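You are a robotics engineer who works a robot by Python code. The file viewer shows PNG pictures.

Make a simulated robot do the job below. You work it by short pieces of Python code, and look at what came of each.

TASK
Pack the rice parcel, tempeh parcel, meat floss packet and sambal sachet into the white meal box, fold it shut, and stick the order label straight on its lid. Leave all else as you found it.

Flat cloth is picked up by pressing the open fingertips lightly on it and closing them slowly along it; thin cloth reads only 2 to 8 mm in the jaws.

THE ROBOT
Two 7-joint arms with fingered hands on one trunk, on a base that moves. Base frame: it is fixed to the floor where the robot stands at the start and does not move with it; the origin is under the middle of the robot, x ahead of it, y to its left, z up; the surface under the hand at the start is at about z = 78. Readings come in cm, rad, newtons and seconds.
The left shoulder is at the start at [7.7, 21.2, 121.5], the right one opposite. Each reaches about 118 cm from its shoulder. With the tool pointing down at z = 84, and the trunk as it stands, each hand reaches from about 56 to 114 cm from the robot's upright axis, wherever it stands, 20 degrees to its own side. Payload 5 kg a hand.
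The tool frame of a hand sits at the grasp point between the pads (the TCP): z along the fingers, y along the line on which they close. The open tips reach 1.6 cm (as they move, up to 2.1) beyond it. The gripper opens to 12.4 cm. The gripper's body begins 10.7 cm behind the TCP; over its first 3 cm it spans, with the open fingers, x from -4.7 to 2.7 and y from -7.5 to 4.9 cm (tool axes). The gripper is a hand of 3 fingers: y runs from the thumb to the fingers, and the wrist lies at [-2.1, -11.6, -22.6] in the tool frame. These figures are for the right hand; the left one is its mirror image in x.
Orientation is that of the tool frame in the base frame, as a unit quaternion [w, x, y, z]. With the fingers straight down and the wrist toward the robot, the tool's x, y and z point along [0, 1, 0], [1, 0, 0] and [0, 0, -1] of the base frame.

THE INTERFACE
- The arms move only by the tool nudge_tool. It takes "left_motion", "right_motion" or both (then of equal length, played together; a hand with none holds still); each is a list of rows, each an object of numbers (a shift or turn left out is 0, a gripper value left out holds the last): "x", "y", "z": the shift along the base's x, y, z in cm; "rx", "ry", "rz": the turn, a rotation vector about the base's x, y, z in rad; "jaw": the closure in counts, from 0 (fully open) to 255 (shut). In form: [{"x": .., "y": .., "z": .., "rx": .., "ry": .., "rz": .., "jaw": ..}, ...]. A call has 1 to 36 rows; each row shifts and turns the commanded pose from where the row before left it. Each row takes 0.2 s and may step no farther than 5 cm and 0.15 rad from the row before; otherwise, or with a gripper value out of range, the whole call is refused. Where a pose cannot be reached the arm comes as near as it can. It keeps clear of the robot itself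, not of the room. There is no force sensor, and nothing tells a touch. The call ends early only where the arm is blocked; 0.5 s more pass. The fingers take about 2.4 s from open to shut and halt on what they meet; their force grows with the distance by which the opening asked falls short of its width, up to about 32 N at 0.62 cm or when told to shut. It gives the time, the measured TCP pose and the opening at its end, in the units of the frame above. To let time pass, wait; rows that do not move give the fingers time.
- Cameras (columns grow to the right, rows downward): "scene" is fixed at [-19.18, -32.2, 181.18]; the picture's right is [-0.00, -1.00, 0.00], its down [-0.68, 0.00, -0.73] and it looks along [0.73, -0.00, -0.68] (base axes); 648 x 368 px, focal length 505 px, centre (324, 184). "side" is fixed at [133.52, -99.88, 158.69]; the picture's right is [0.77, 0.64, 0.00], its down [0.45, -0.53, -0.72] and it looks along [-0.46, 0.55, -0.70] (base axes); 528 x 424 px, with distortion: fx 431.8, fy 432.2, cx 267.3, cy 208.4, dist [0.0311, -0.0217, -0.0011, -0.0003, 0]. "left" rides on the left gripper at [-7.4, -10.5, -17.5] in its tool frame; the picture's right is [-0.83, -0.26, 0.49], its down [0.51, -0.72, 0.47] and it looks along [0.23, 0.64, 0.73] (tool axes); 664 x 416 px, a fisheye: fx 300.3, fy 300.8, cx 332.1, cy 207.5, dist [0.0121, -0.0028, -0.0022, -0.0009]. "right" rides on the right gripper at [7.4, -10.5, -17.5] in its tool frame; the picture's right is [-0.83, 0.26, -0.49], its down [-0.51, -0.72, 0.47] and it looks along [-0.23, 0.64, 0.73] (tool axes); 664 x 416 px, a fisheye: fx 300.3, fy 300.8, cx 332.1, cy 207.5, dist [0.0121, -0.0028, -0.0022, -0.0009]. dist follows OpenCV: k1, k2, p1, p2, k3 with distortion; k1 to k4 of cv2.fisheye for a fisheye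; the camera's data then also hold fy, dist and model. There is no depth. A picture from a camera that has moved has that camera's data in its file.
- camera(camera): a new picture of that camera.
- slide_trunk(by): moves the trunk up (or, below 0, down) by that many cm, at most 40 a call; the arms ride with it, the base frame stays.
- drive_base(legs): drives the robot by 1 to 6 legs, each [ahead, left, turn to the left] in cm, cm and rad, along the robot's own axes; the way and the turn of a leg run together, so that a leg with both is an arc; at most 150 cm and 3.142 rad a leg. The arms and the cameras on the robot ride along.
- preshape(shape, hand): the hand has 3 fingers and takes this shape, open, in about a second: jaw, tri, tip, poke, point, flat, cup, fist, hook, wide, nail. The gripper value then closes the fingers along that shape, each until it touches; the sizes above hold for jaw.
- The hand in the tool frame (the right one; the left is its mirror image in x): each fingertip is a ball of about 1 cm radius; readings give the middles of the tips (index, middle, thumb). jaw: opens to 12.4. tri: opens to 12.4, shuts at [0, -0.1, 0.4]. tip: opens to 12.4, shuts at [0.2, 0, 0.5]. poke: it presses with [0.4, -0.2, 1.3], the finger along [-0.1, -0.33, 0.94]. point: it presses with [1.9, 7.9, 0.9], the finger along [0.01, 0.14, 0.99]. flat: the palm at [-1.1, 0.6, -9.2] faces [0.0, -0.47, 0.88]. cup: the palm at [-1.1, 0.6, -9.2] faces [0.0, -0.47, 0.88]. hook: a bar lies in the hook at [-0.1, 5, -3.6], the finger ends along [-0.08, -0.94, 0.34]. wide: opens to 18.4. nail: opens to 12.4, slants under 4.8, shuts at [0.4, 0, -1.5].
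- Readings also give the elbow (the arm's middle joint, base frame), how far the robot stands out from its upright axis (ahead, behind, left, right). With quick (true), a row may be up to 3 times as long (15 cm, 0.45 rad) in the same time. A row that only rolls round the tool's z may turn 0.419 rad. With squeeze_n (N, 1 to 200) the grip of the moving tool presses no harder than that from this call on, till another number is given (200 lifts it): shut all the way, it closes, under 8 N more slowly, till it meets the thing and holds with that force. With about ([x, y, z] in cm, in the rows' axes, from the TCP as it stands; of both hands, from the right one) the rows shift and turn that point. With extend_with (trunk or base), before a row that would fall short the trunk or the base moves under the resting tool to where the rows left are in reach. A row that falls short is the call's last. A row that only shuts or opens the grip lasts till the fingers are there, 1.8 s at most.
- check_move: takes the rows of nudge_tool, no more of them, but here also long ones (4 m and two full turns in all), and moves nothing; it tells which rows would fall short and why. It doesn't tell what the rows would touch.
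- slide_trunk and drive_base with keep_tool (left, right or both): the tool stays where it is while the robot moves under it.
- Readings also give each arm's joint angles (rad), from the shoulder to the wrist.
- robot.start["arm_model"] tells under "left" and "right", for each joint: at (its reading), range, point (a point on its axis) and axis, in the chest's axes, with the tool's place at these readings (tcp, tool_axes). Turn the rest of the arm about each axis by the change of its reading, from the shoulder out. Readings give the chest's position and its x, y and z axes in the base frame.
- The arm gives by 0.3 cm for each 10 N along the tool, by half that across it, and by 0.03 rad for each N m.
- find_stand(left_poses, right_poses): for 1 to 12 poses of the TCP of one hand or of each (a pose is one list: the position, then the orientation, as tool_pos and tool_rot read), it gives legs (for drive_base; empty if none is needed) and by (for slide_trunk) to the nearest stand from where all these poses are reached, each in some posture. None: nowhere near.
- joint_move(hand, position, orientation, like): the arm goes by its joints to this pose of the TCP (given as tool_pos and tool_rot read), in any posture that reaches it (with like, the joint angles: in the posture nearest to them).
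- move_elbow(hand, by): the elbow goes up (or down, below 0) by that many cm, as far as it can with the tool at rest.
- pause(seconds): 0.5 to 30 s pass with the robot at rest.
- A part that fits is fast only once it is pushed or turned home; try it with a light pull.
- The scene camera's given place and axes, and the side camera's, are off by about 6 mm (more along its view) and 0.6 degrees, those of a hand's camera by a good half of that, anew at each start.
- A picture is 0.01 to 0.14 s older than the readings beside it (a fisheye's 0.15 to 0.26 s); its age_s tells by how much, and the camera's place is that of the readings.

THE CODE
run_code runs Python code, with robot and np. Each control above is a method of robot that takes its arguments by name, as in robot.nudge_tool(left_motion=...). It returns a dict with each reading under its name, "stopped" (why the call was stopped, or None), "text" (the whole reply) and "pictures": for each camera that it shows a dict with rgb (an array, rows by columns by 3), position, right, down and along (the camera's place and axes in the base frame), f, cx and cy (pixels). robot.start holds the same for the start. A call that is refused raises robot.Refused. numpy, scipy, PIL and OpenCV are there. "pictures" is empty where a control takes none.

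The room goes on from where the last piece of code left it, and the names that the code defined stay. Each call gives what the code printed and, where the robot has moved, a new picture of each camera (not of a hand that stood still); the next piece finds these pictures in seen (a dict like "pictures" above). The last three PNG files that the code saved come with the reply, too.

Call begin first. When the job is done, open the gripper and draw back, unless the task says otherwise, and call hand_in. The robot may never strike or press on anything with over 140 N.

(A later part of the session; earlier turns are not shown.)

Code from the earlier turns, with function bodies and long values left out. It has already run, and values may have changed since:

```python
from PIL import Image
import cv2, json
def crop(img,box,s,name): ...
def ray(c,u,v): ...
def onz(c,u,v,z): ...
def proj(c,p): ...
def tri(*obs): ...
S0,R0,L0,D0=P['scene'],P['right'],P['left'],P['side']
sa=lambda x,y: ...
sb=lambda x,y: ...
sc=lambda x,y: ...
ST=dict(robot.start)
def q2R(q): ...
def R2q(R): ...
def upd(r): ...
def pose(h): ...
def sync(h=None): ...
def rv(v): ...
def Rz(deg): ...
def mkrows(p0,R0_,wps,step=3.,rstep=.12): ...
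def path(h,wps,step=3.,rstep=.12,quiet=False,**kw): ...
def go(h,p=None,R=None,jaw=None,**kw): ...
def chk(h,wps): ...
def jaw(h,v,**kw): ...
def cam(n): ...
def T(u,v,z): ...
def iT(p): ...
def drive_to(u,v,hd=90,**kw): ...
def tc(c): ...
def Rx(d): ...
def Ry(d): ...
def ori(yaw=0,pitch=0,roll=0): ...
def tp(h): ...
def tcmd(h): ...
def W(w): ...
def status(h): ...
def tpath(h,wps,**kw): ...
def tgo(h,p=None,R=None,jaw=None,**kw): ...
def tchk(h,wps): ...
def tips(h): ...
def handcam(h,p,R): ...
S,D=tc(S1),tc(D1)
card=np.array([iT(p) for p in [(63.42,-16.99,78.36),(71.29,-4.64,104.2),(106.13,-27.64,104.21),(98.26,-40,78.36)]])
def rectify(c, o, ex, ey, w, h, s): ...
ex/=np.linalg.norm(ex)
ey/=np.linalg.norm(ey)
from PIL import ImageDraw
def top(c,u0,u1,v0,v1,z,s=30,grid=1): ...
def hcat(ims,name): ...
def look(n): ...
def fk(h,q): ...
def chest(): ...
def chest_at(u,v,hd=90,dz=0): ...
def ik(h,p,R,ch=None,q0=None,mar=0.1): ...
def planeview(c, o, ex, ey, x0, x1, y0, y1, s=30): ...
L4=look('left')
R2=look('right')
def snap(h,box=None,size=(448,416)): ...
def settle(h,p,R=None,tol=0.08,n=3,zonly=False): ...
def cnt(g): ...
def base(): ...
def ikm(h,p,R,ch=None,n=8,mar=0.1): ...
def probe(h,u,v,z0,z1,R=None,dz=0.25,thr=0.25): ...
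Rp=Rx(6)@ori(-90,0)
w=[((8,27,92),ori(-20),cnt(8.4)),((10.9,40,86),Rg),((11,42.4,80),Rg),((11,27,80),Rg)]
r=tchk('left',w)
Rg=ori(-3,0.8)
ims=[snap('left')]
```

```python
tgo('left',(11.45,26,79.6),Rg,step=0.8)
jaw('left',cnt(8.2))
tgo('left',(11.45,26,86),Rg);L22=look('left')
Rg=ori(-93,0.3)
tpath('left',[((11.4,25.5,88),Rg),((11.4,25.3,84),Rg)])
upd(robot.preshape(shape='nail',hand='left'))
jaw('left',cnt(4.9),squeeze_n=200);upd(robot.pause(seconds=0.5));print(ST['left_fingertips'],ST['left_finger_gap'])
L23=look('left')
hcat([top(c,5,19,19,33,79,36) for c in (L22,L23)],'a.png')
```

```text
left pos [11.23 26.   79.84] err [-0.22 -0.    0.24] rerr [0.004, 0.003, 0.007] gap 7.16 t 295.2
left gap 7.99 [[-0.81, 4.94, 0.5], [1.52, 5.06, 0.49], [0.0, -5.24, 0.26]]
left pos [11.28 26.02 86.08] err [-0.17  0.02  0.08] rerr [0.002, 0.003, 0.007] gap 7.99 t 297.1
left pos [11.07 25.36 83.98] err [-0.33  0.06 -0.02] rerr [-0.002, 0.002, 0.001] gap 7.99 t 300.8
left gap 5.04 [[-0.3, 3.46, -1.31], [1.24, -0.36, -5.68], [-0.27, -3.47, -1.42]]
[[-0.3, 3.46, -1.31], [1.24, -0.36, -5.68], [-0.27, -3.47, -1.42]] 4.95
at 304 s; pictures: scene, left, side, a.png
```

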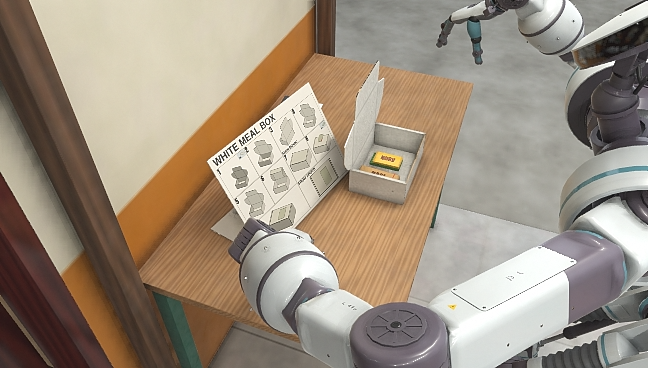

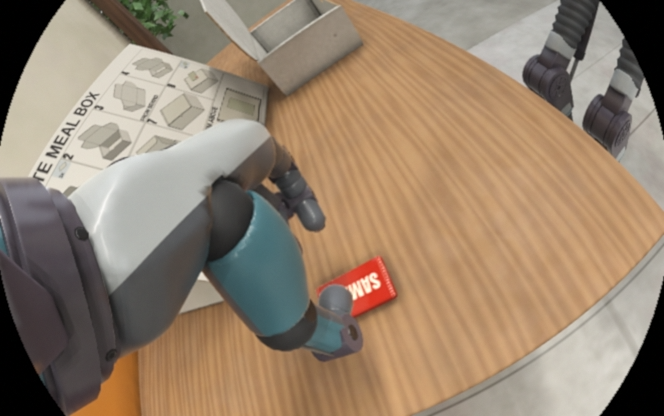

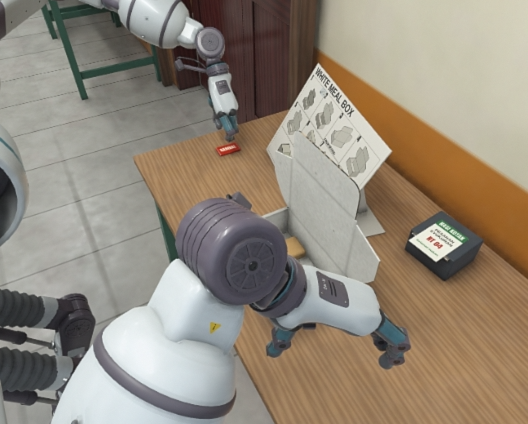

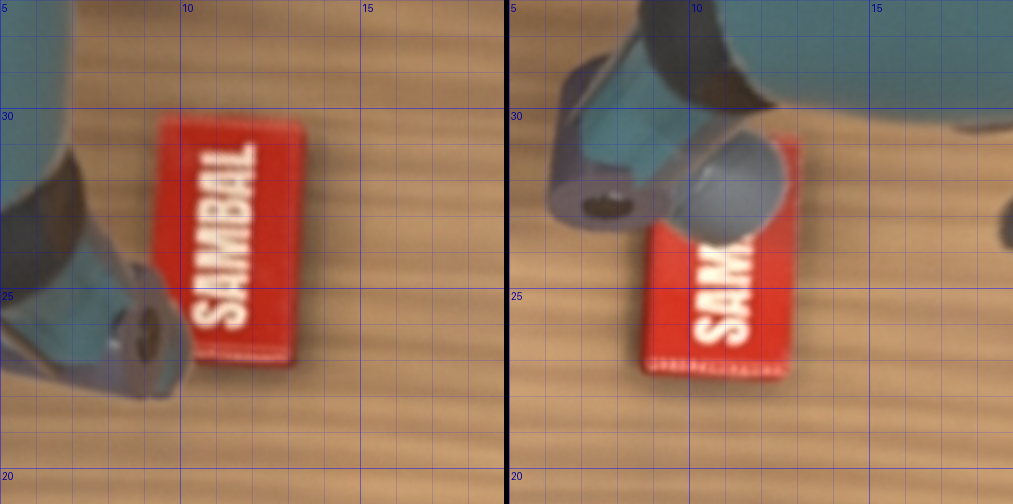

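```python
tgo('left',(11.2,26.35,79.5),Rg,step=1.5)
settle('left',(11.0,26.4,79.3))
p=tcmd('left')[0]
probe('left',p[0],p[1],78.2,77.2,Rg,dz=0.2,thr=0.28)
ims=[snap('left')]
p=tcmd('left')[0]
tpath('left',[(p+[0,0,-0.15],None,cnt(3.0))],squeeze_n=5)
upd(robot.pause(seconds=1));print(tips('left').round(2).tolist(),ST['left_finger_gap'],tp('left')[0])
ims.append(snap('left'))
tgo('left',tcmd('left')[0]+[0,0,2.6],step=0.5);print(ST['left_fingertips']);ims.append(snap('left'))
hcat(ims,'a.png')
```

```text
left pos [11.   26.41 79.6 ] err [-0.2   0.06  0.1 ] rerr [-0.002, 0.002, 0.001] gap 4.95 t 305.1
left settled [10.97 26.48 79.32] cmd [11.19 26.43 79.25]
78.2 [11.07 26.45 78.45] 0.25 [79.77 84.13 79.86]
78.0 [11.08 26.44 78.14] 0.14 [79.47 83.82 79.54]
77.8 [10.98 26.46 77.96] 0.16 [79.29 83.64 79.36]
77.6 [11.14 26.56 77.78] 0.18 [79.11 83.46 79.18]
77.4 [11.11 26.54 77.65] 0.25 [79.02 83.33 79.05]
left pos [11.15 26.4  77.52] err [-0.05 -0.02  0.27] rerr [-0.002, -0.001, 0.002] gap 4.09 t 310.0
[[13.89, 25.86, 79.04], [10.83, 27.73, 84.05], [8.22, 26.25, 79.24]] 3.66 [11.1  26.4  77.51]
left pos [10.87 26.55 80.03] err [-0.32  0.12  0.18] rerr [-0.0, 0.001, 0.002] gap 3.5 t 312.5
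[[-0.45, 2.65, -1.39], [1.33, -0.29, -6.91], [-0.3, -2.86, -1.74]]
at 313 s; pictures: scene, left, side, a.png
```

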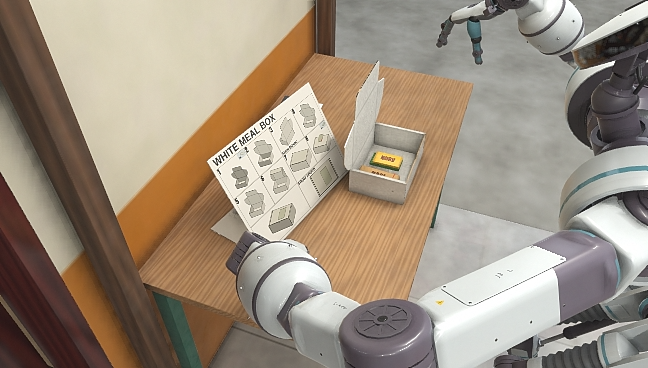

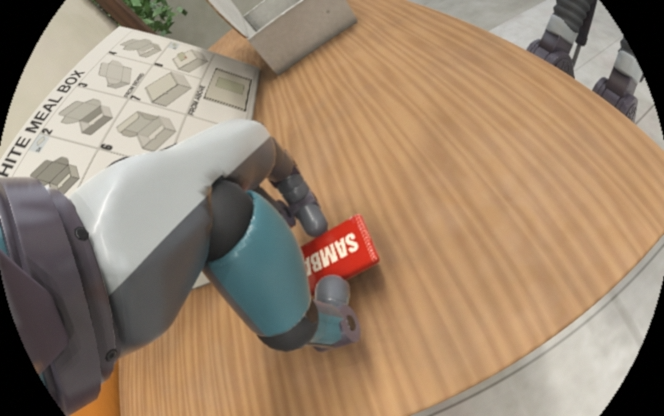

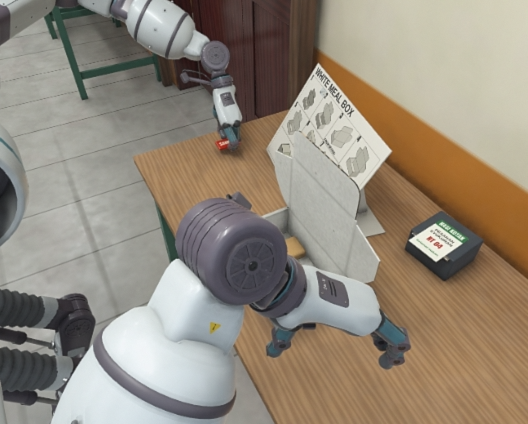

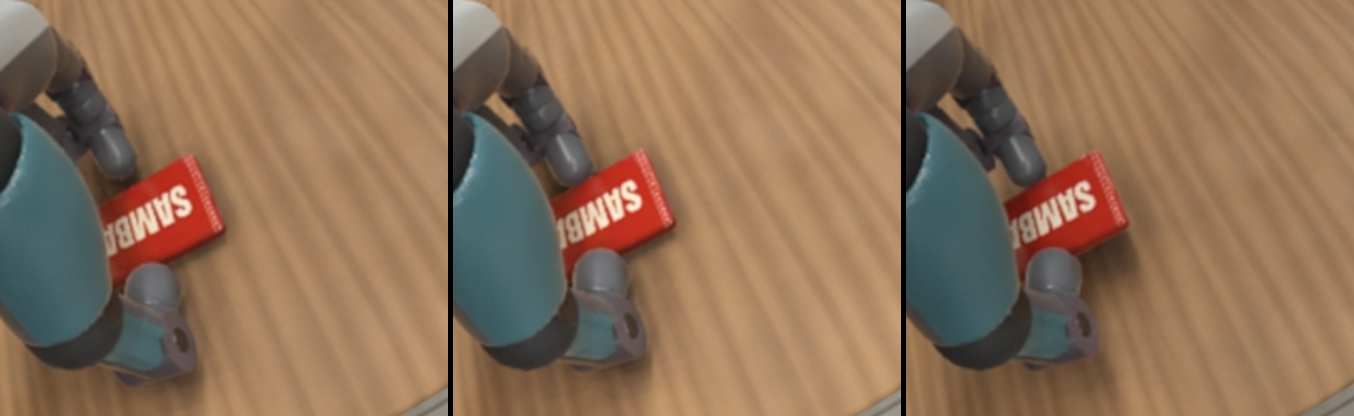

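```python
upd(robot.pause(seconds=3));print(ST['left_finger_gap'],ST['left_fingertips'])
ims=[snap('left')]
tpath('left',[((8,24,80.5),ori(-90))],step=1.0,rstep=.04)
if ST['left_finger_gap']>3.3:
    drive_to(35,-53);print(ST['left_finger_gap'])
    drive_to(62,-53);status('left')
ims.append(snap('left'));hcat(ims,'a.png')
```

```text
3.5 [[-0.45, 2.65, -1.39], [1.33, -0.29, -6.91], [-0.3, -2.86, -1.74]]
left pos [ 7.86 24.05 80.66] err [-0.14  0.05  0.16] rerr [0.001, -0.006, 0.001] gap 3.49 t 316.9
robot at [ 35.12 -52.48   0.  ] 89.97059743131653
3.43
robot at [ 61.96 -53.26   0.  ] 90.14248476985577
left pos [34.8  13.13 80.69] err [0. 0. 0.] rerr [0.0, 0.0, 0.0] gap 3.36 t 322.1
at 322 s; pictures: scene, right, left, side, a.png
```

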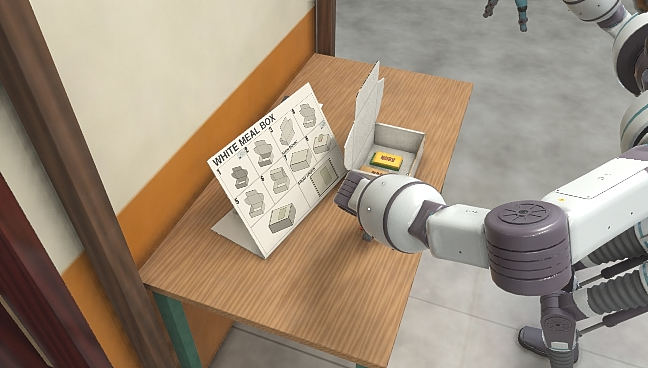

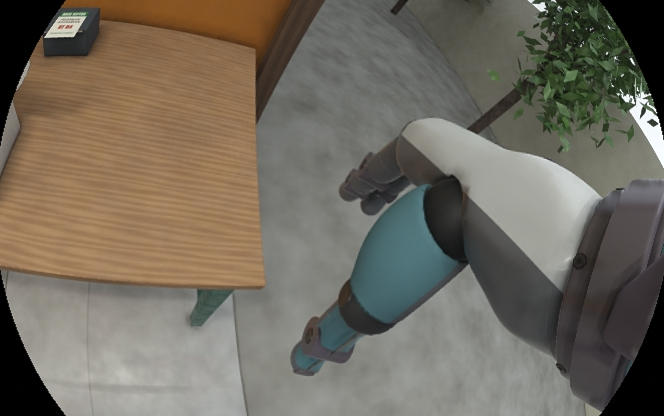

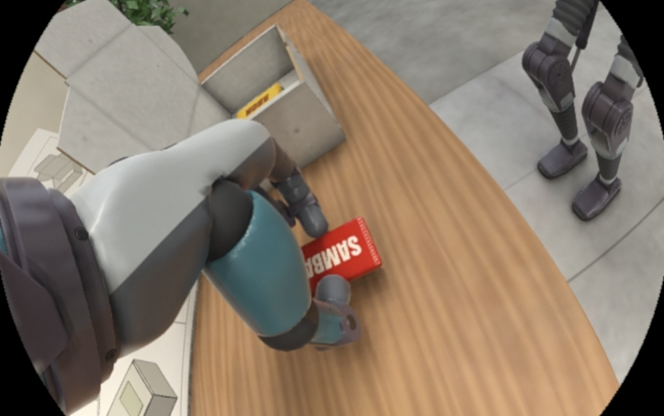

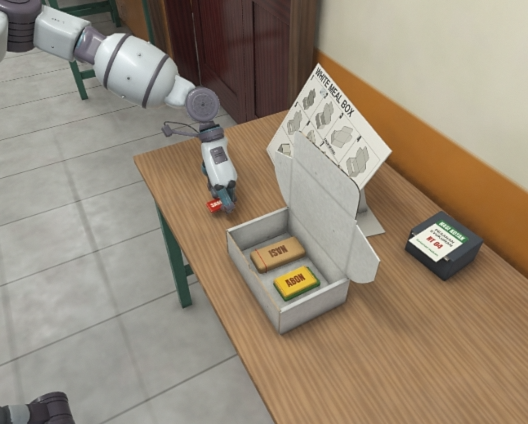

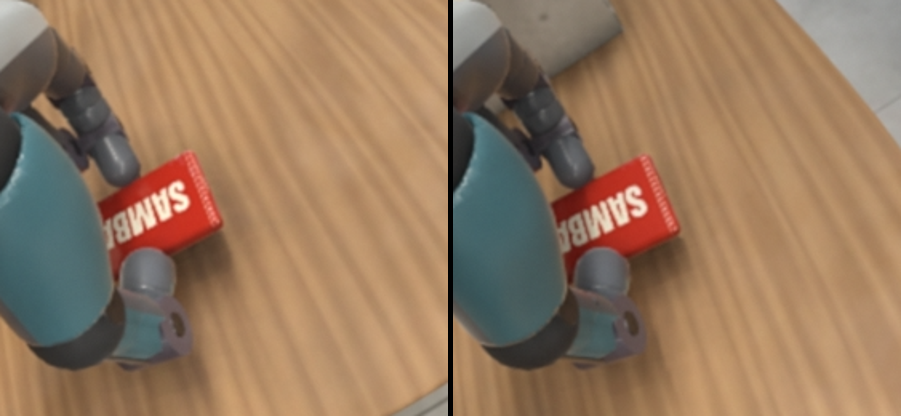

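```python
tgo('left',(34.8,13.1,77.9),ori(-90),step=0.7)
jaw('left',cnt(4.9))
tgo('left',(34.8,13.1,83.5),ori(-90))
drive_to(84,-52,keep_tool='left');status('left')
L24=look('left')
hcat([top(L24,28,42,6,20,78.9,36)],'a.png')
tchk('left',[((35,13,78),ori(-90)),((35,13,90),ori(-90)),((64.7,17,90),Rx(6)@ori(-90)),((64.7,17.4,80.5),Rx(6)@ori(-90))]);
```

```text
left pos [35.01 12.99 77.94] err [ 0.21 -0.11  0.04] rerr [0.003, -0.002, 0.001] gap 3.39 t 323.3
left gap 4.93 [[-0.33, 3.41, -1.4], [1.27, -0.37, -5.8], [-0.25, -3.43, -1.53]]
left pos [34.67 13.21 83.31] err [-0.13  0.11 -0.19] rerr [0.003, -0.002, 0.001] gap 4.93 t 325.6
robot at [ 84.07 -51.97   0.  ] 90.25707632888194
left pos [35.04 12.92 83.37] err [0. 0. 0.] rerr [0.0, 0.0, 0.0] gap 4.93 t 330.6
left every row is in reach
at 331 s; pictures: scene, right, left, side, a.png
```

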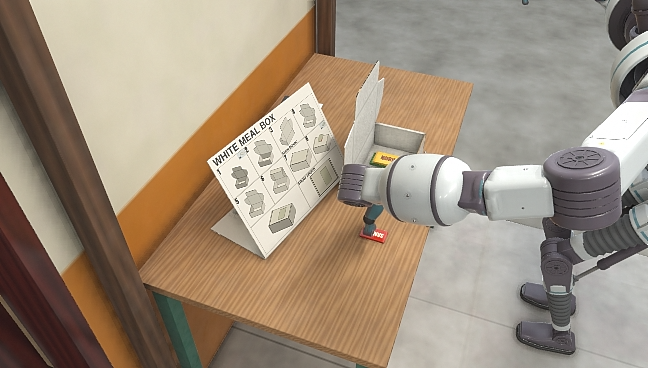

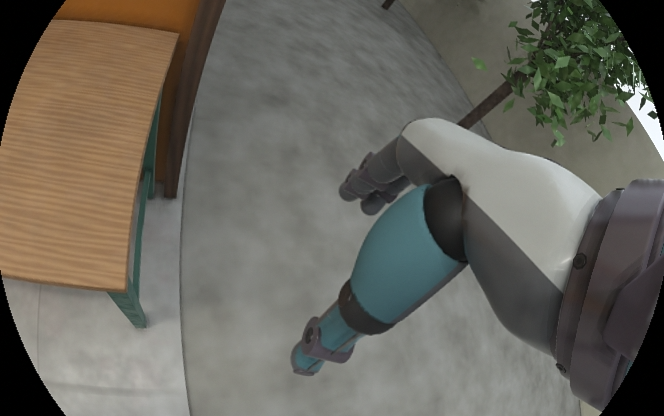

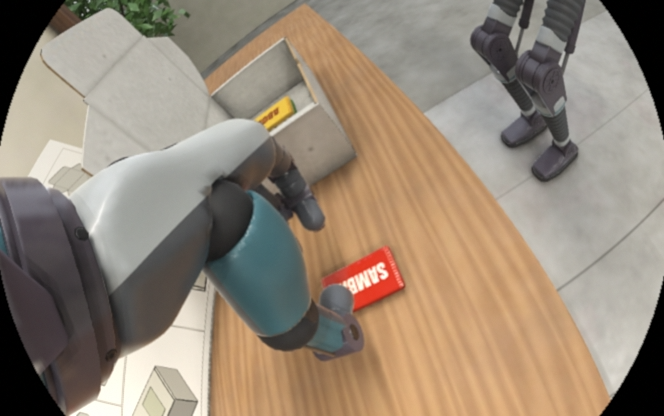

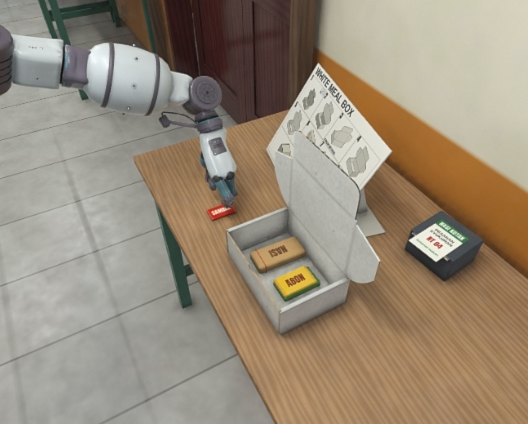

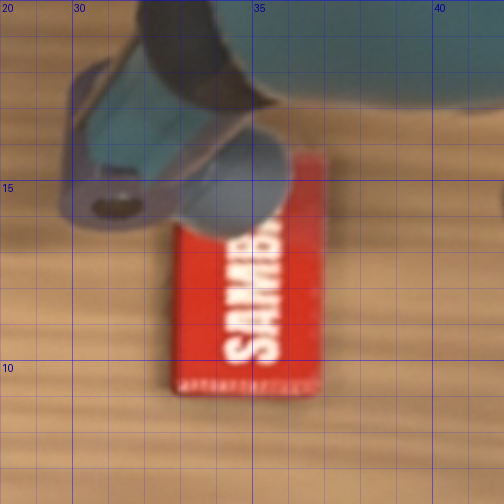

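```python
Rg=ori(-91,1.5)
tgo('left',(34.85,12.9,79.3),Rg,step=1.5)
settle('left',(34.85,12.9,79.2))
p=tcmd('left')[0]
probe('left',p[0],p[1],77.9,77.0,Rg,dz=0.2,thr=0.3)
ims=[snap('left')]
p=tcmd('left')[0]
tpath('left',[(p+[0,0,-0.2],None,cnt(3.0))],squeeze_n=5)
upd(robot.pause(seconds=1));print(tips('left').round(2).tolist(),ST['left_finger_gap'],tp('left')[0])
ims.append(snap('left'))
tgo('left',tcmd('left')[0]+[0,0,2.6],step=0.6);print(ST['left_fingertips']);ims.append(snap('left'))
hcat(ims,'a.png')
```

```text
left pos [34.59 12.9  79.13] err [-0.26  0.   -0.17] rerr [-0.001, 0.003, 0.002] gap 4.93 t 331.5
left settled [34.88 12.9  79.28] cmd [35.01 12.86 79.26]
77.9 [34.8  12.96 77.89] -0.01 [79.37 83.57 79.34]
77.7 [35.02 12.86 77.68] -0.02 [79.16 83.36 79.17]
77.5 [35.03 12.85 77.66] 0.16 [79.14 83.34 79.14]
77.3 [35.01 12.9  77.59] 0.29 [79.07 83.27 79.07]
77.1 [35.02 12.89 77.62] 0.52 [79.1 83.3 79.1]
left pos [35.01 12.94 77.5 ] err [-0.    0.08  0.6 ] rerr [-0.0, 0.005, 0.004] gap 4.17 t 335.8
[[37.7, 12.57, 78.98], [34.22, 14.32, 83.9], [32.0, 12.68, 79.03]] 3.87 [34.88 12.98 77.3 ]
left pos [34.81 12.77 79.7 ] err [-0.2  -0.09  0.2 ] rerr [0.0, 0.002, 0.002] gap 3.47 t 338.1
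[[-0.44, 2.69, -1.38], [1.26, -0.34, -6.86], [-0.35, -2.9, -1.67]]
at 338 s; pictures: scene, left, side, a.png
```

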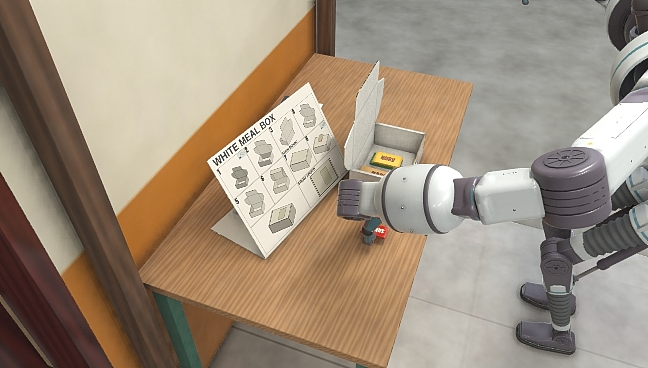

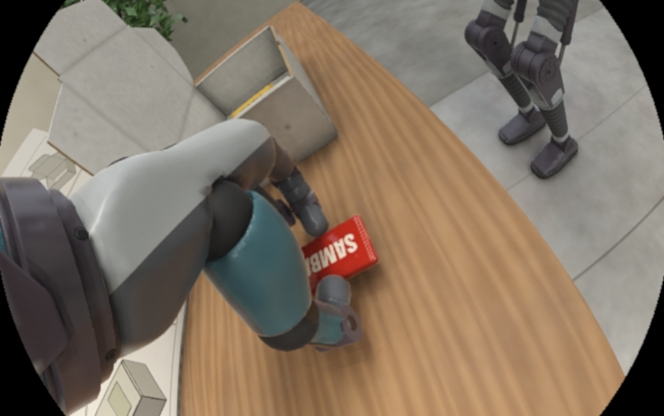

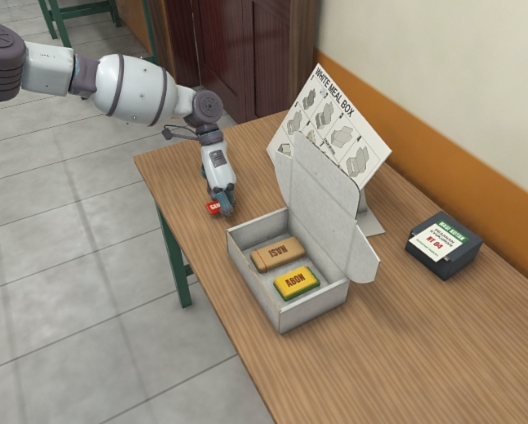

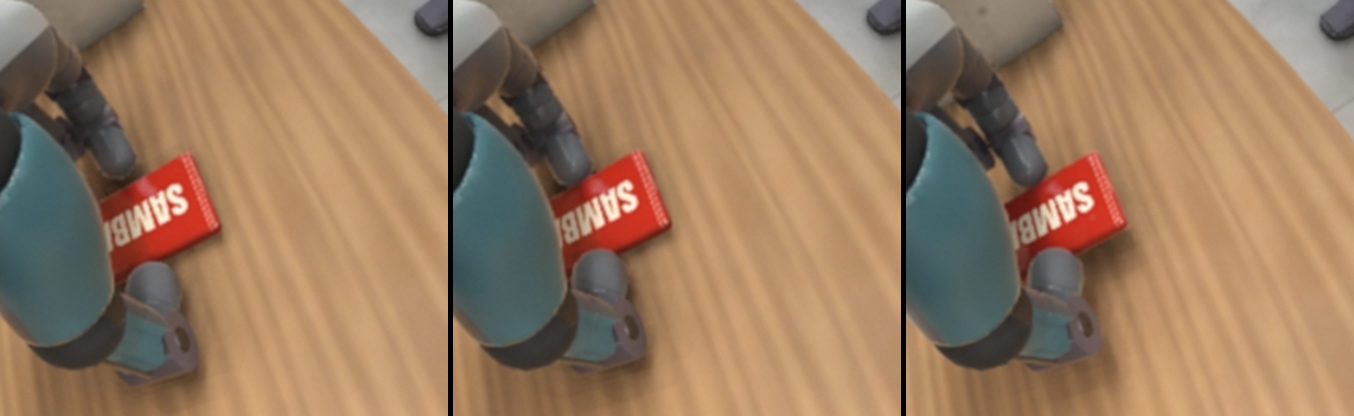

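```python
Rp=Rx(5)@ori(-90,1.5)
tpath('left',[((36,13,83),Rg),((39,13.5,89.5),Rg),((58,15.5,89.5),Rp),((64.7,17.2,88.5),Rp),((64.8,17.5,82.2),Rp)],step=1.8,rstep=.04)
ims=[snap('left')]
if ST['left_finger_gap']>3.15:
    tgo('left',(64.8,17.5,81.0),Rp,step=0.5);ims.append(snap('left'))
    jaw('left',cnt(4.9));ims.append(snap('left'))
    tpath('left',[((64.7,17.2,86),Rp),((58,9,98),Rx(9)@ori(-90))],step=1.5,rstep=.03)
hcat(ims,'a.png')
```

```text
left pos [64.65 17.63 82.23] err [-0.15  0.13  0.03] rerr [-0.002, -0.001, 0.001] gap 3.47 t 343.8
left pos [64.65 17.69 81.14] err [-0.15  0.19  0.14] rerr [-0.002, -0.001, 0.001] gap 3.47 t 344.9
left gap 4.95 [[-0.28, 3.38, -1.37], [1.29, -0.49, -5.7], [-0.36, -3.45, -1.54]]
left pos [58.08  9.03 98.18] err [0.08 0.03 0.18] rerr [-0.0, 0.001, 0.001] gap 4.95 t 349.8
at 350 s; pictures: scene, left, side, a.png
```

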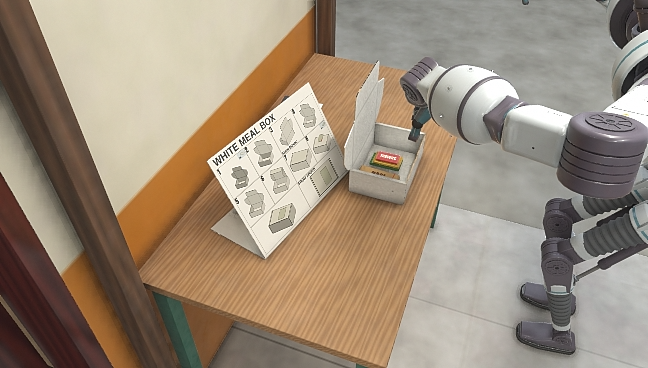

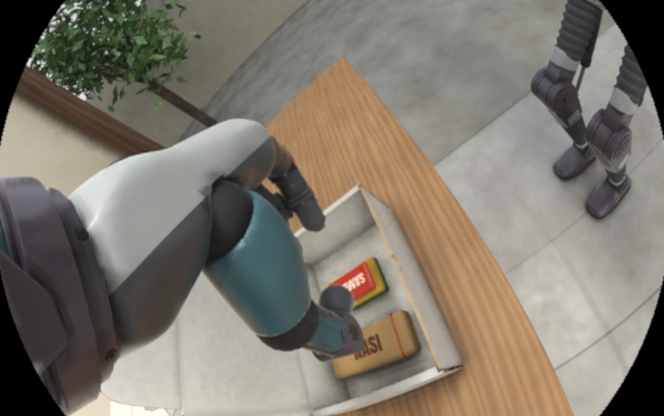

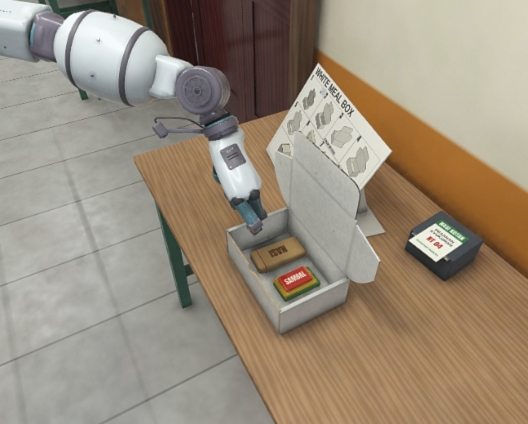

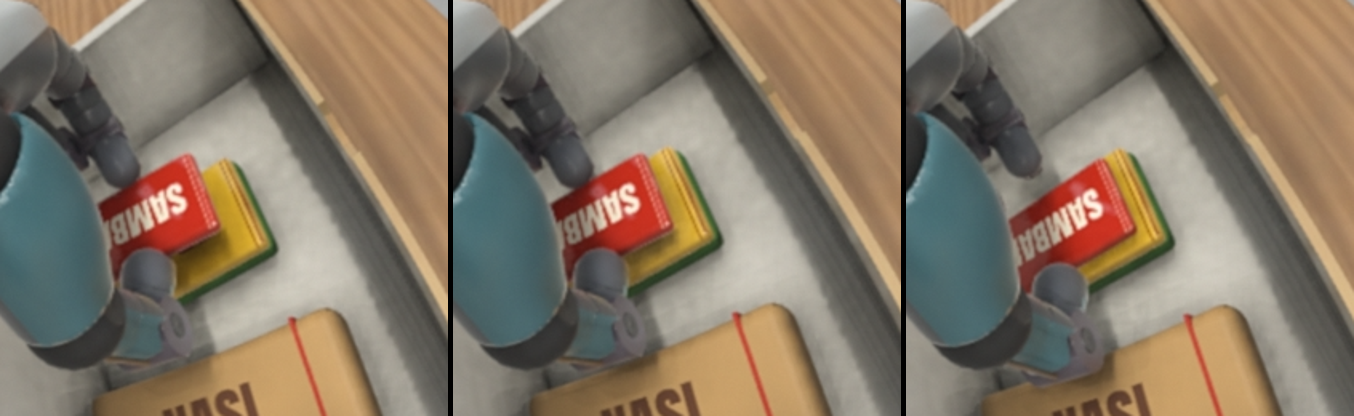

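```python
tgo('left',(52,4,101),ori(-70,10))
drive_to(61.5,-52)
for h in('left','right'):
    upd(robot.preshape(shape='point',hand=h));print(h,ST[h+'_fingertips'],ST[h+'_finger_gap'],tp(h)[0])
for yaw in (45,60,75,90):
  for pit in (30,45,60):
    R=ori(yaw,pit);tip=np.array([78.5,26,92.5]);p=tip-R@[1.9,7.8,0]
    print(yaw,pit,p,[(q.round(1).tolist(),el.round().tolist(),round(m,2)) for q,el,m in ikm('right',p,R,n=5)[:2]])
```

```text
left pos [ 51.97   3.86 100.97] err [-0.03 -0.14 -0.03] rerr [0.0, 0.007, -0.0] gap 4.95 t 351.0
robot at [ 61.33 -51.77   0.  ] 89.56952697472495
left [[-1.97, 8.2, -0.24], [1.46, -0.88, -6.61], [-2.53, 4.04, -3.29]] 0.0 [ 29.63   4.24 100.85]
right [[1.92, 7.79, -0.04], [-1.38, -0.92, -6.75], [2.35, 4.1, -3.4]] 0.0 [118.91  -5.49 106.01]
45 30 [84.62 22.57 88.6 ] [([0.9, 0.9, -0.4, 1.9, 1.4, -0.6, -0.4], [120.0, -30.0, 96.0], 0.63), ([0.8, 0.7, -0.1, 1.9, 1.3, -0.9, -0.5], [112.0, -31.0, 87.0], 0.63)]
45 45 [83.74 23.44 86.98] [([0.7, 0.7, -0.2, 1.8, 1.7, -0.6, -0.9], [114.0, -34.0, 87.0], 0.69), ([0.7, 0.7, -0.1, 1.8, 1.6, -0.7, -0.9], [112.0, -34.0, 85.0], 0.69)]
45 60 [82.6  24.59 85.75] [([0.6, 0.4, 0.0, 1.7, 1.9, -0.7, -1.3], [102.0, -35.0, 79.0], 0.81), ([1.1, 1.0, -1.0, 1.7, 0.6, 0.4, 0.5], [122.0, -29.0, 100.0], 0.81)]
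60 30 [85.3  24.27 88.6 ] [([1.0, 0.8, -0.3, 1.7, 1.7, -1.0, -0.9], [116.0, -26.0, 93.0], 0.84), ([0.9, 0.6, -0.2, 1.7, 1.6, -1.1, -0.9], [111.0, -26.0, 88.0], 0.84)]
60 45 [84.23 24.89 86.98] [([0.8, 0.6, -0.1, 1.6, 1.9, -1.0, -1.2], [110.0, -29.0, 86.0], 0.91), ([0.8, 0.6, -0.1, 1.6, 1.9, -1.0, -1.1], [110.0, -29.0, 86.0], 0.91)]
60 60 [82.83 25.7  85.75] [([0.8, 0.4, 0.0, 1.5, 2.0, -1.1, -1.4], [101.0, -29.0, 81.0], 0.8), ([0.8, 0.3, 0.1, 1.5, 1.9, -1.2, -1.4], [99.0, -28.0, 80.0], 0.74)]
75 30 [85.52 26.09 88.6 ] [([1.1, 0.7, -0.4, 1.4, 1.9, -1.3, -1.1], [113.0, -20.0, 93.0], 0.74), ([1.1, 0.6, -0.2, 1.4, 1.7, -1.4, -1.1], [110.0, -20.0, 91.0], 0.64)]
75 45 [84.32 26.41 86.98] [([1.0, 0.6, -0.2, 1.3, 2.0, -1.3, -1.3], [108.0, -22.0, 88.0], 0.69), ([1.0, 0.5, -0.1, 1.3, 1.9, -1.4, -1.3], [106.0, -21.0, 87.0], 0.63)]
75 60 [82.76 26.83 85.75] [([1.0, 0.4, -0.0, 1.2, 2.1, -1.4, -1.5], [102.0, -21.0, 85.0], 0.61), ([1.0, 0.4, 0.0, 1.2, 2.0, -1.5, -1.4], [100.0, -21.0, 84.0], 0.56)]
90 30 [85.25 27.9  88.6 ] [([1.3, 0.6, -0.5, 1.2, 1.9, -1.5, -1.3], [109.0, -14.0, 97.0], 0.47), ([1.3, 0.6, -0.4, 1.2, 1.9, -1.6, -1.3], [108.0, -14.0, 95.0], 0.42)]
90 45 [84.02 27.9  86.98] [([1.2, 0.5, -0.3, 1.0, 2.0, -1.6, -1.5], [106.0, -14.0, 93.0], 0.41), ([1.2, 0.5, -0.2, 1.0, 2.0, -1.6, -1.4], [104.0, -14.0, 92.0], 0.37)]
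90 60 [82.4  27.9  85.75] [([1.2, 0.4, -0.2, 0.9, 2.1, -1.7, -1.6], [101.0, -14.0, 90.0], 0.32), ([1.2, 0.4, -0.1, 0.9, 2.1, -1.7, -1.5], [100.0, -14.0, 90.0], 0.3)]
at 357 s; pictures: scene, right, left, side
```

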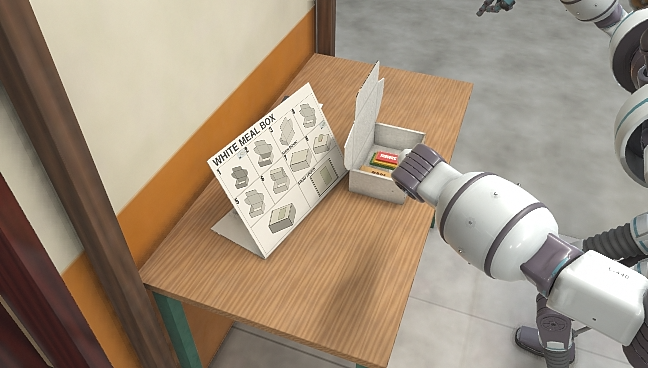

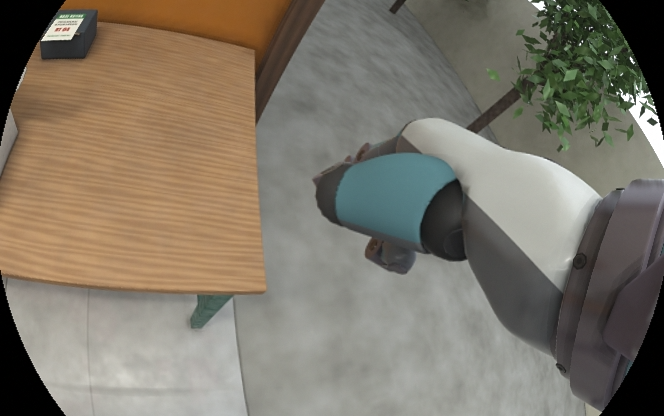

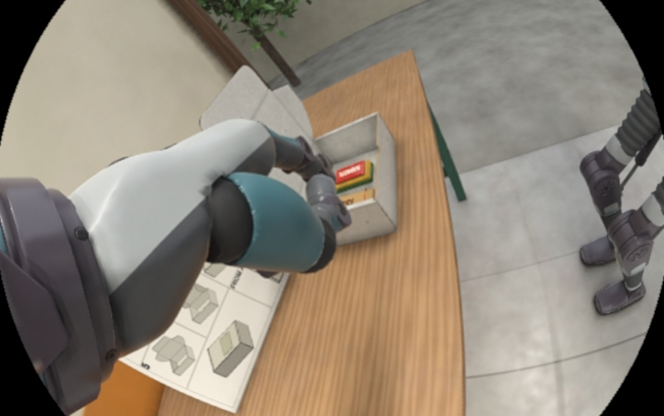

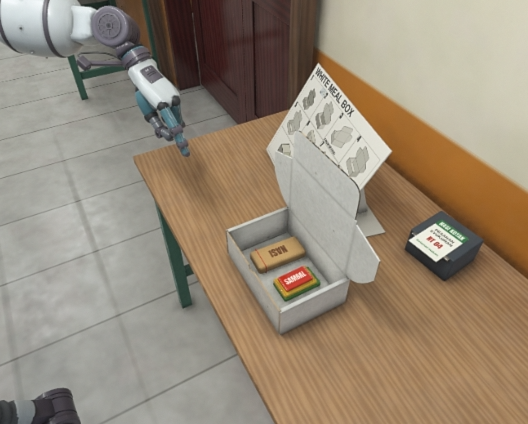

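```python
TIP={'right':np.array([1.92,7.8,-0.04]),'left':np.array([-1.95,8.0,-0.15])}
def tipw(h,t,R,jaw=None): return (np.array(t,float)-R@TIP[h],R,jaw)
Rr=ori(70,25)
w=[((105,10,100),ori(30,10)),tipw('right',(90,27,94),Rr)]
r=tchk('right',w)
if 'every row' in r['text']:
    tpath('right',w)
print(ST['right_joint angles'],iT(ST['right_elbow']),tips('right'),ST['right_fingertips'])
c=tc(cam('side'));p,R=tp('right')
crop(c['rgb'],(250,150,528,424),4,'a.png')
```

```text
right every row is in reach
right pos [97.37 26.38 90.83] err [ 0.09 -0.01  0.16] rerr [-0.003, -0.006, -0.003] gap 0.0 t 361.3
[1.129, 0.785, -0.271, 1.36, 1.808, -1.386, -1.124] [115.76 -21.39  96.13] [[ 90.19  27.09  94.01]
 [101.33  26.48  96.94]
 [ 94.7   24.94  95.3 ]] [[1.82, 7.67, 0.02], [-1.46, -0.8, -7.09], [2.28, 3.69, -3.22]]
at 361 s; pictures: scene, right, side, a.png
```

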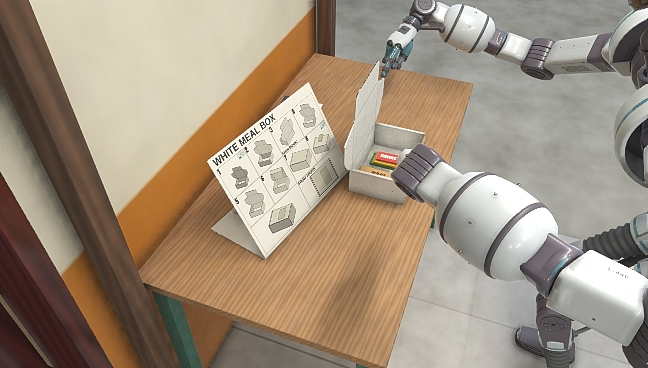

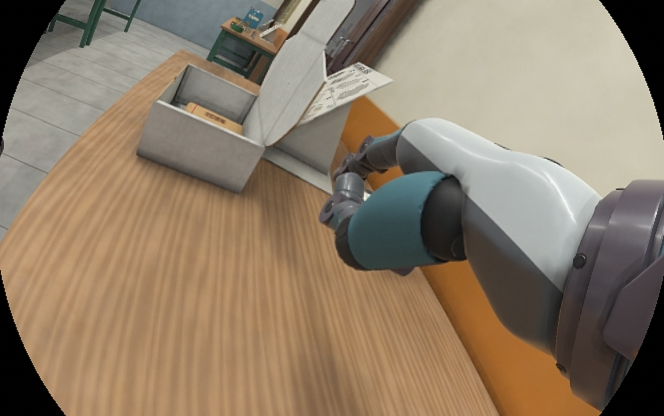

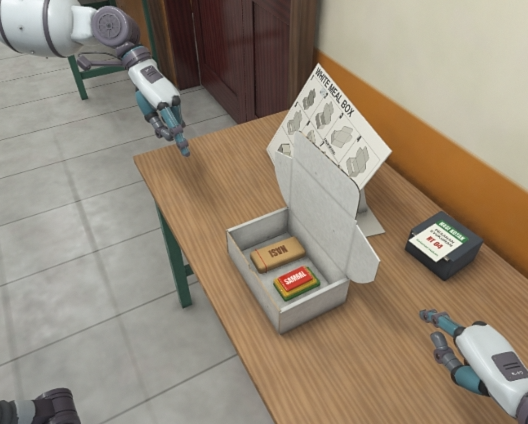

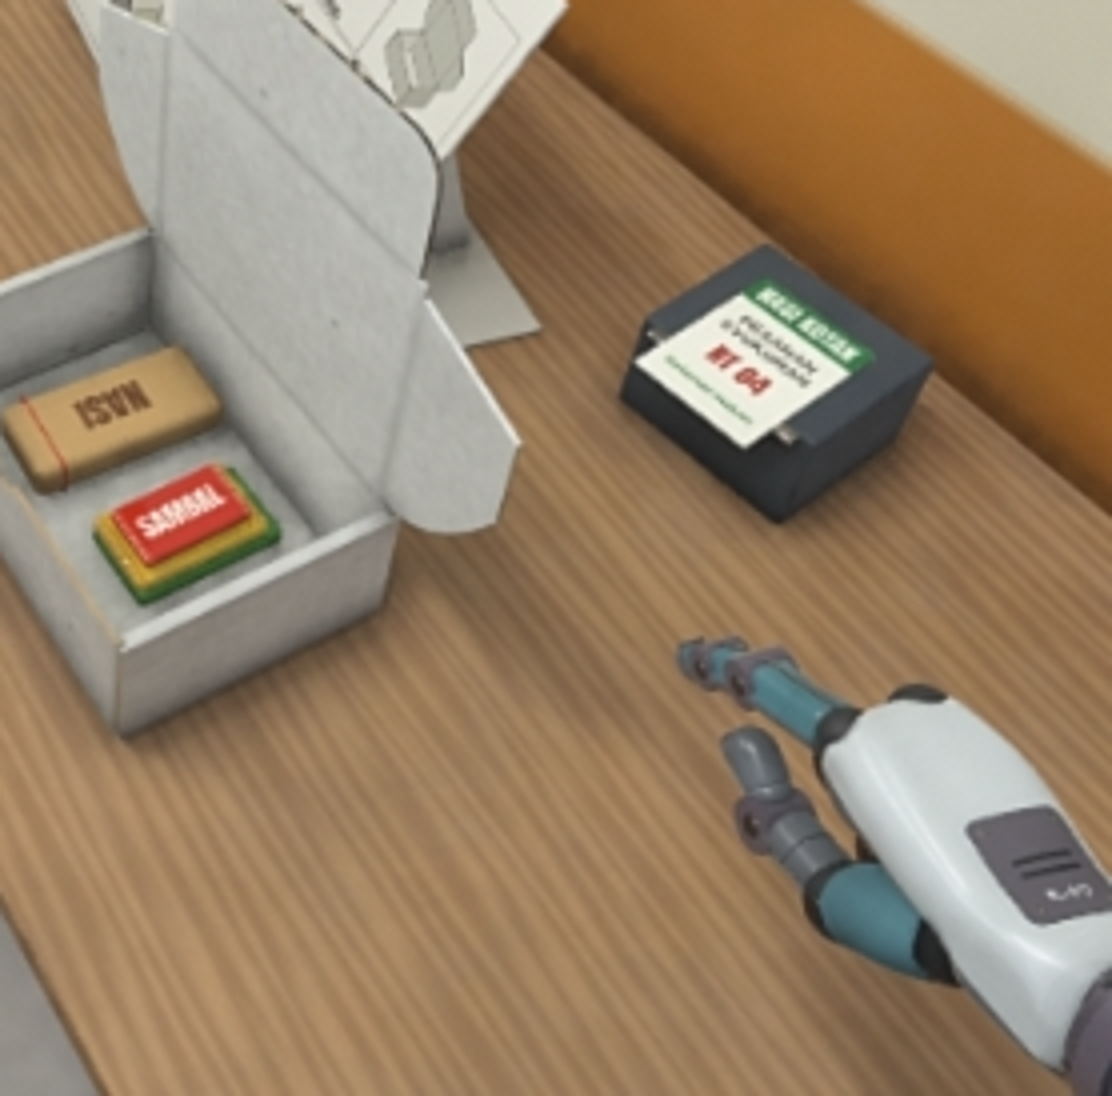

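```python
R3=look('right')
def nm(c,n): d=dict(c);d['name']=n;return d
VV={'S':nm(S,'scene'),'D':nm(D,'side'),'L0':nm(tc(L0),'left'),'R0':nm(tc(R0),'right')}
for k in ['L%d'%i for i in range(1,25)]+['R1','R2','R3']:
    if k in globals(): VV[k]=nm(globals()[k],'left' if k[0]=='L' else 'right')
Lk=lambda a,b:['L%d'%i for i in range(a,b+1)]
exu,eyu=np.array([1.,0,0]),np.array([0,-1.,0])
PT=[]  # centre, ex, ey, half size, views, reference
for x,y in [(5.2,8),(15.5,7),(25.5,7),(36,7),(5.3,16),(15.5,16),(25.5,16),(35,16),(10.3,25),(31,25),(5,1.6),(14,1.6),(21,1.6)]:
    PT.append((card[1]+x*ex+y*ey,ex,ey,3.8 if y>2 else 2.2,list(VV),'S'))
PT.append((np.array([9.6,8.9,81.05]),exu,eyu,2.6,['S','D','R0','L3','L5'],'L3'))
PT.append((np.array([86.5,19.3,79.6]),exu,eyu,4,['D','R1','R2','R3']+Lk(4,12),'R1'))
PT.append((np.array([8.3,53.6,79]),exu,eyu,4,['S','R0']+Lk(0,15),'L2'))
PT.append((np.array([11.2,42.4,78.9]),exu,eyu,3.6,['S','R0']+Lk(0,21),'L21'))
PT.append((np.array([56.2,17.3,81.35]),exu,eyu,2.6,['L11','L13','L14','L20'],'L11'))
def gray(a): 
    g=cv2.cvtColor(a,cv2.COLOR_RGB2GRAY).astype(np.float32);return cv2.GaussianBlur(g,(0,0),1.5)
OBS=[];s=12;mg=2.0
for i,(p,a,b,hs,views,ref) in enumerate(PT):
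    tm=gray(rectify(VV[ref],p-hs*a-hs*b,a,b,2*hs,2*hs,s))
    for k in views:
        c=VV[k];uv=proj(c,p)[0];H,Wd=c['rgb'].shape[:2]
        if not(10<uv[0]<Wd-10 and 10<uv[1]<H-10) or (p-c['position'])@c['along']<0: continue
        im=gray(rectify(c,p-(hs+mg)*(a+b),a,b,2*(hs+mg),2*(hs+mg),s))
        m=cv2.matchTemplate(im,tm,cv2.TM_CCOEFF_NORMED);_,mx,_,(x,y)=cv2.minMaxLoc(m)
        if mx<0.75 or x in(0,m.shape[1]-1) or y in(0,m.shape[0]-1): continue
        dx=0.5*(m[y,x-1]-m[y,x+1])/(m[y,x-1]-2*m[y,x]+m[y,x+1]);dy=0.5*(m[y-1,x]-m[y+1,x])/(m[y-1,x]-2*m[y,x]+m[y+1,x])
        q=p+a*((x+dx)/s-mg)+b*((y+dy)/s-mg)
        OBS.append((i,k,proj(c,q)[0]))
from collections import Counter
print(len(OBS),Counter(k for _,k,_ in OBS),Counter(i for i,_,_ in OBS))
```

```text
115 Counter({'S': 16, 'D': 10, 'R0': 9, 'L1': 9, 'L7': 8, 'L0': 7, 'L2': 6, 'L19': 6, 'L23': 6, 'L3': 6, 'L18': 5, 'L15': 3, 'L17': 3, 'L21': 3, 'L22': 3, 'L4': 2, 'L16': 2, 'R2': 2, 'L5': 2, 'L11': 2, 'R1': 1, 'L10': 1, 'L12': 1, 'L6': 1, 'L14': 1}) Counter({8: 13, 4: 12, 16: 12, 9: 9, 2: 7, 6: 7, 14: 7, 0: 6, 1: 6, 3: 6, 5: 6, 7: 6, 13: 5, 15: 4, 10: 3, 11: 2, 12: 2, 17: 2})
at 361 s; pictures: none, as the robot has not moved
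```

```python
def zoom(c,box,s,name=None,pts=None,lines=None,grid=10):
    im=Image.fromarray(c['rgb']).crop(box);im=im.resize((int(im.width*s),int(im.height*s)),Image.BICUBIC)
    d=ImageDraw.Draw(im,'RGBA');f=lambda uv:((uv[0]+.5-box[0])*s,(uv[1]+.5-box[1])*s)
    if grid:
        for x in range(-(-box[0]//grid)*grid,box[2],grid):
            X=f((x,0))[0];d.line([(X,0),(X,im.height)],fill=(0,0,255,30));d.text((X+1,0),str(x),fill=(0,0,200,255))
        for y in range(-(-box[1]//grid)*grid,box[3],grid):
            Y=f((0,y))[1];d.line([(0,Y),(im.width,Y)],fill=(0,0,255,30));d.text((0,Y),str(y),fill=(0,0,200,255))
    for L in (lines or []):
        d.line([f(q) for q in proj(c,L)],fill=(255,0,0,170),width=1)
    if pts is not None:
        for q in proj(c,pts):
            x,y=f(q);d.ellipse([x-3,y-3,x+3,y+3],outline=(0,255,0,255))
    if name: im.save(name)
    return im
hcat([zoom(S,(335,50,435,210),6),zoom(D,(215,120,390,345),4.3)],'a.png')
zoom(R2,(40,0,320,240),4.5,'b.png');zoom(L4,(280,0,570,245),4.5,'c.png');
```

```text
at 361 s; pictures: a.png, b.png, c.png
```

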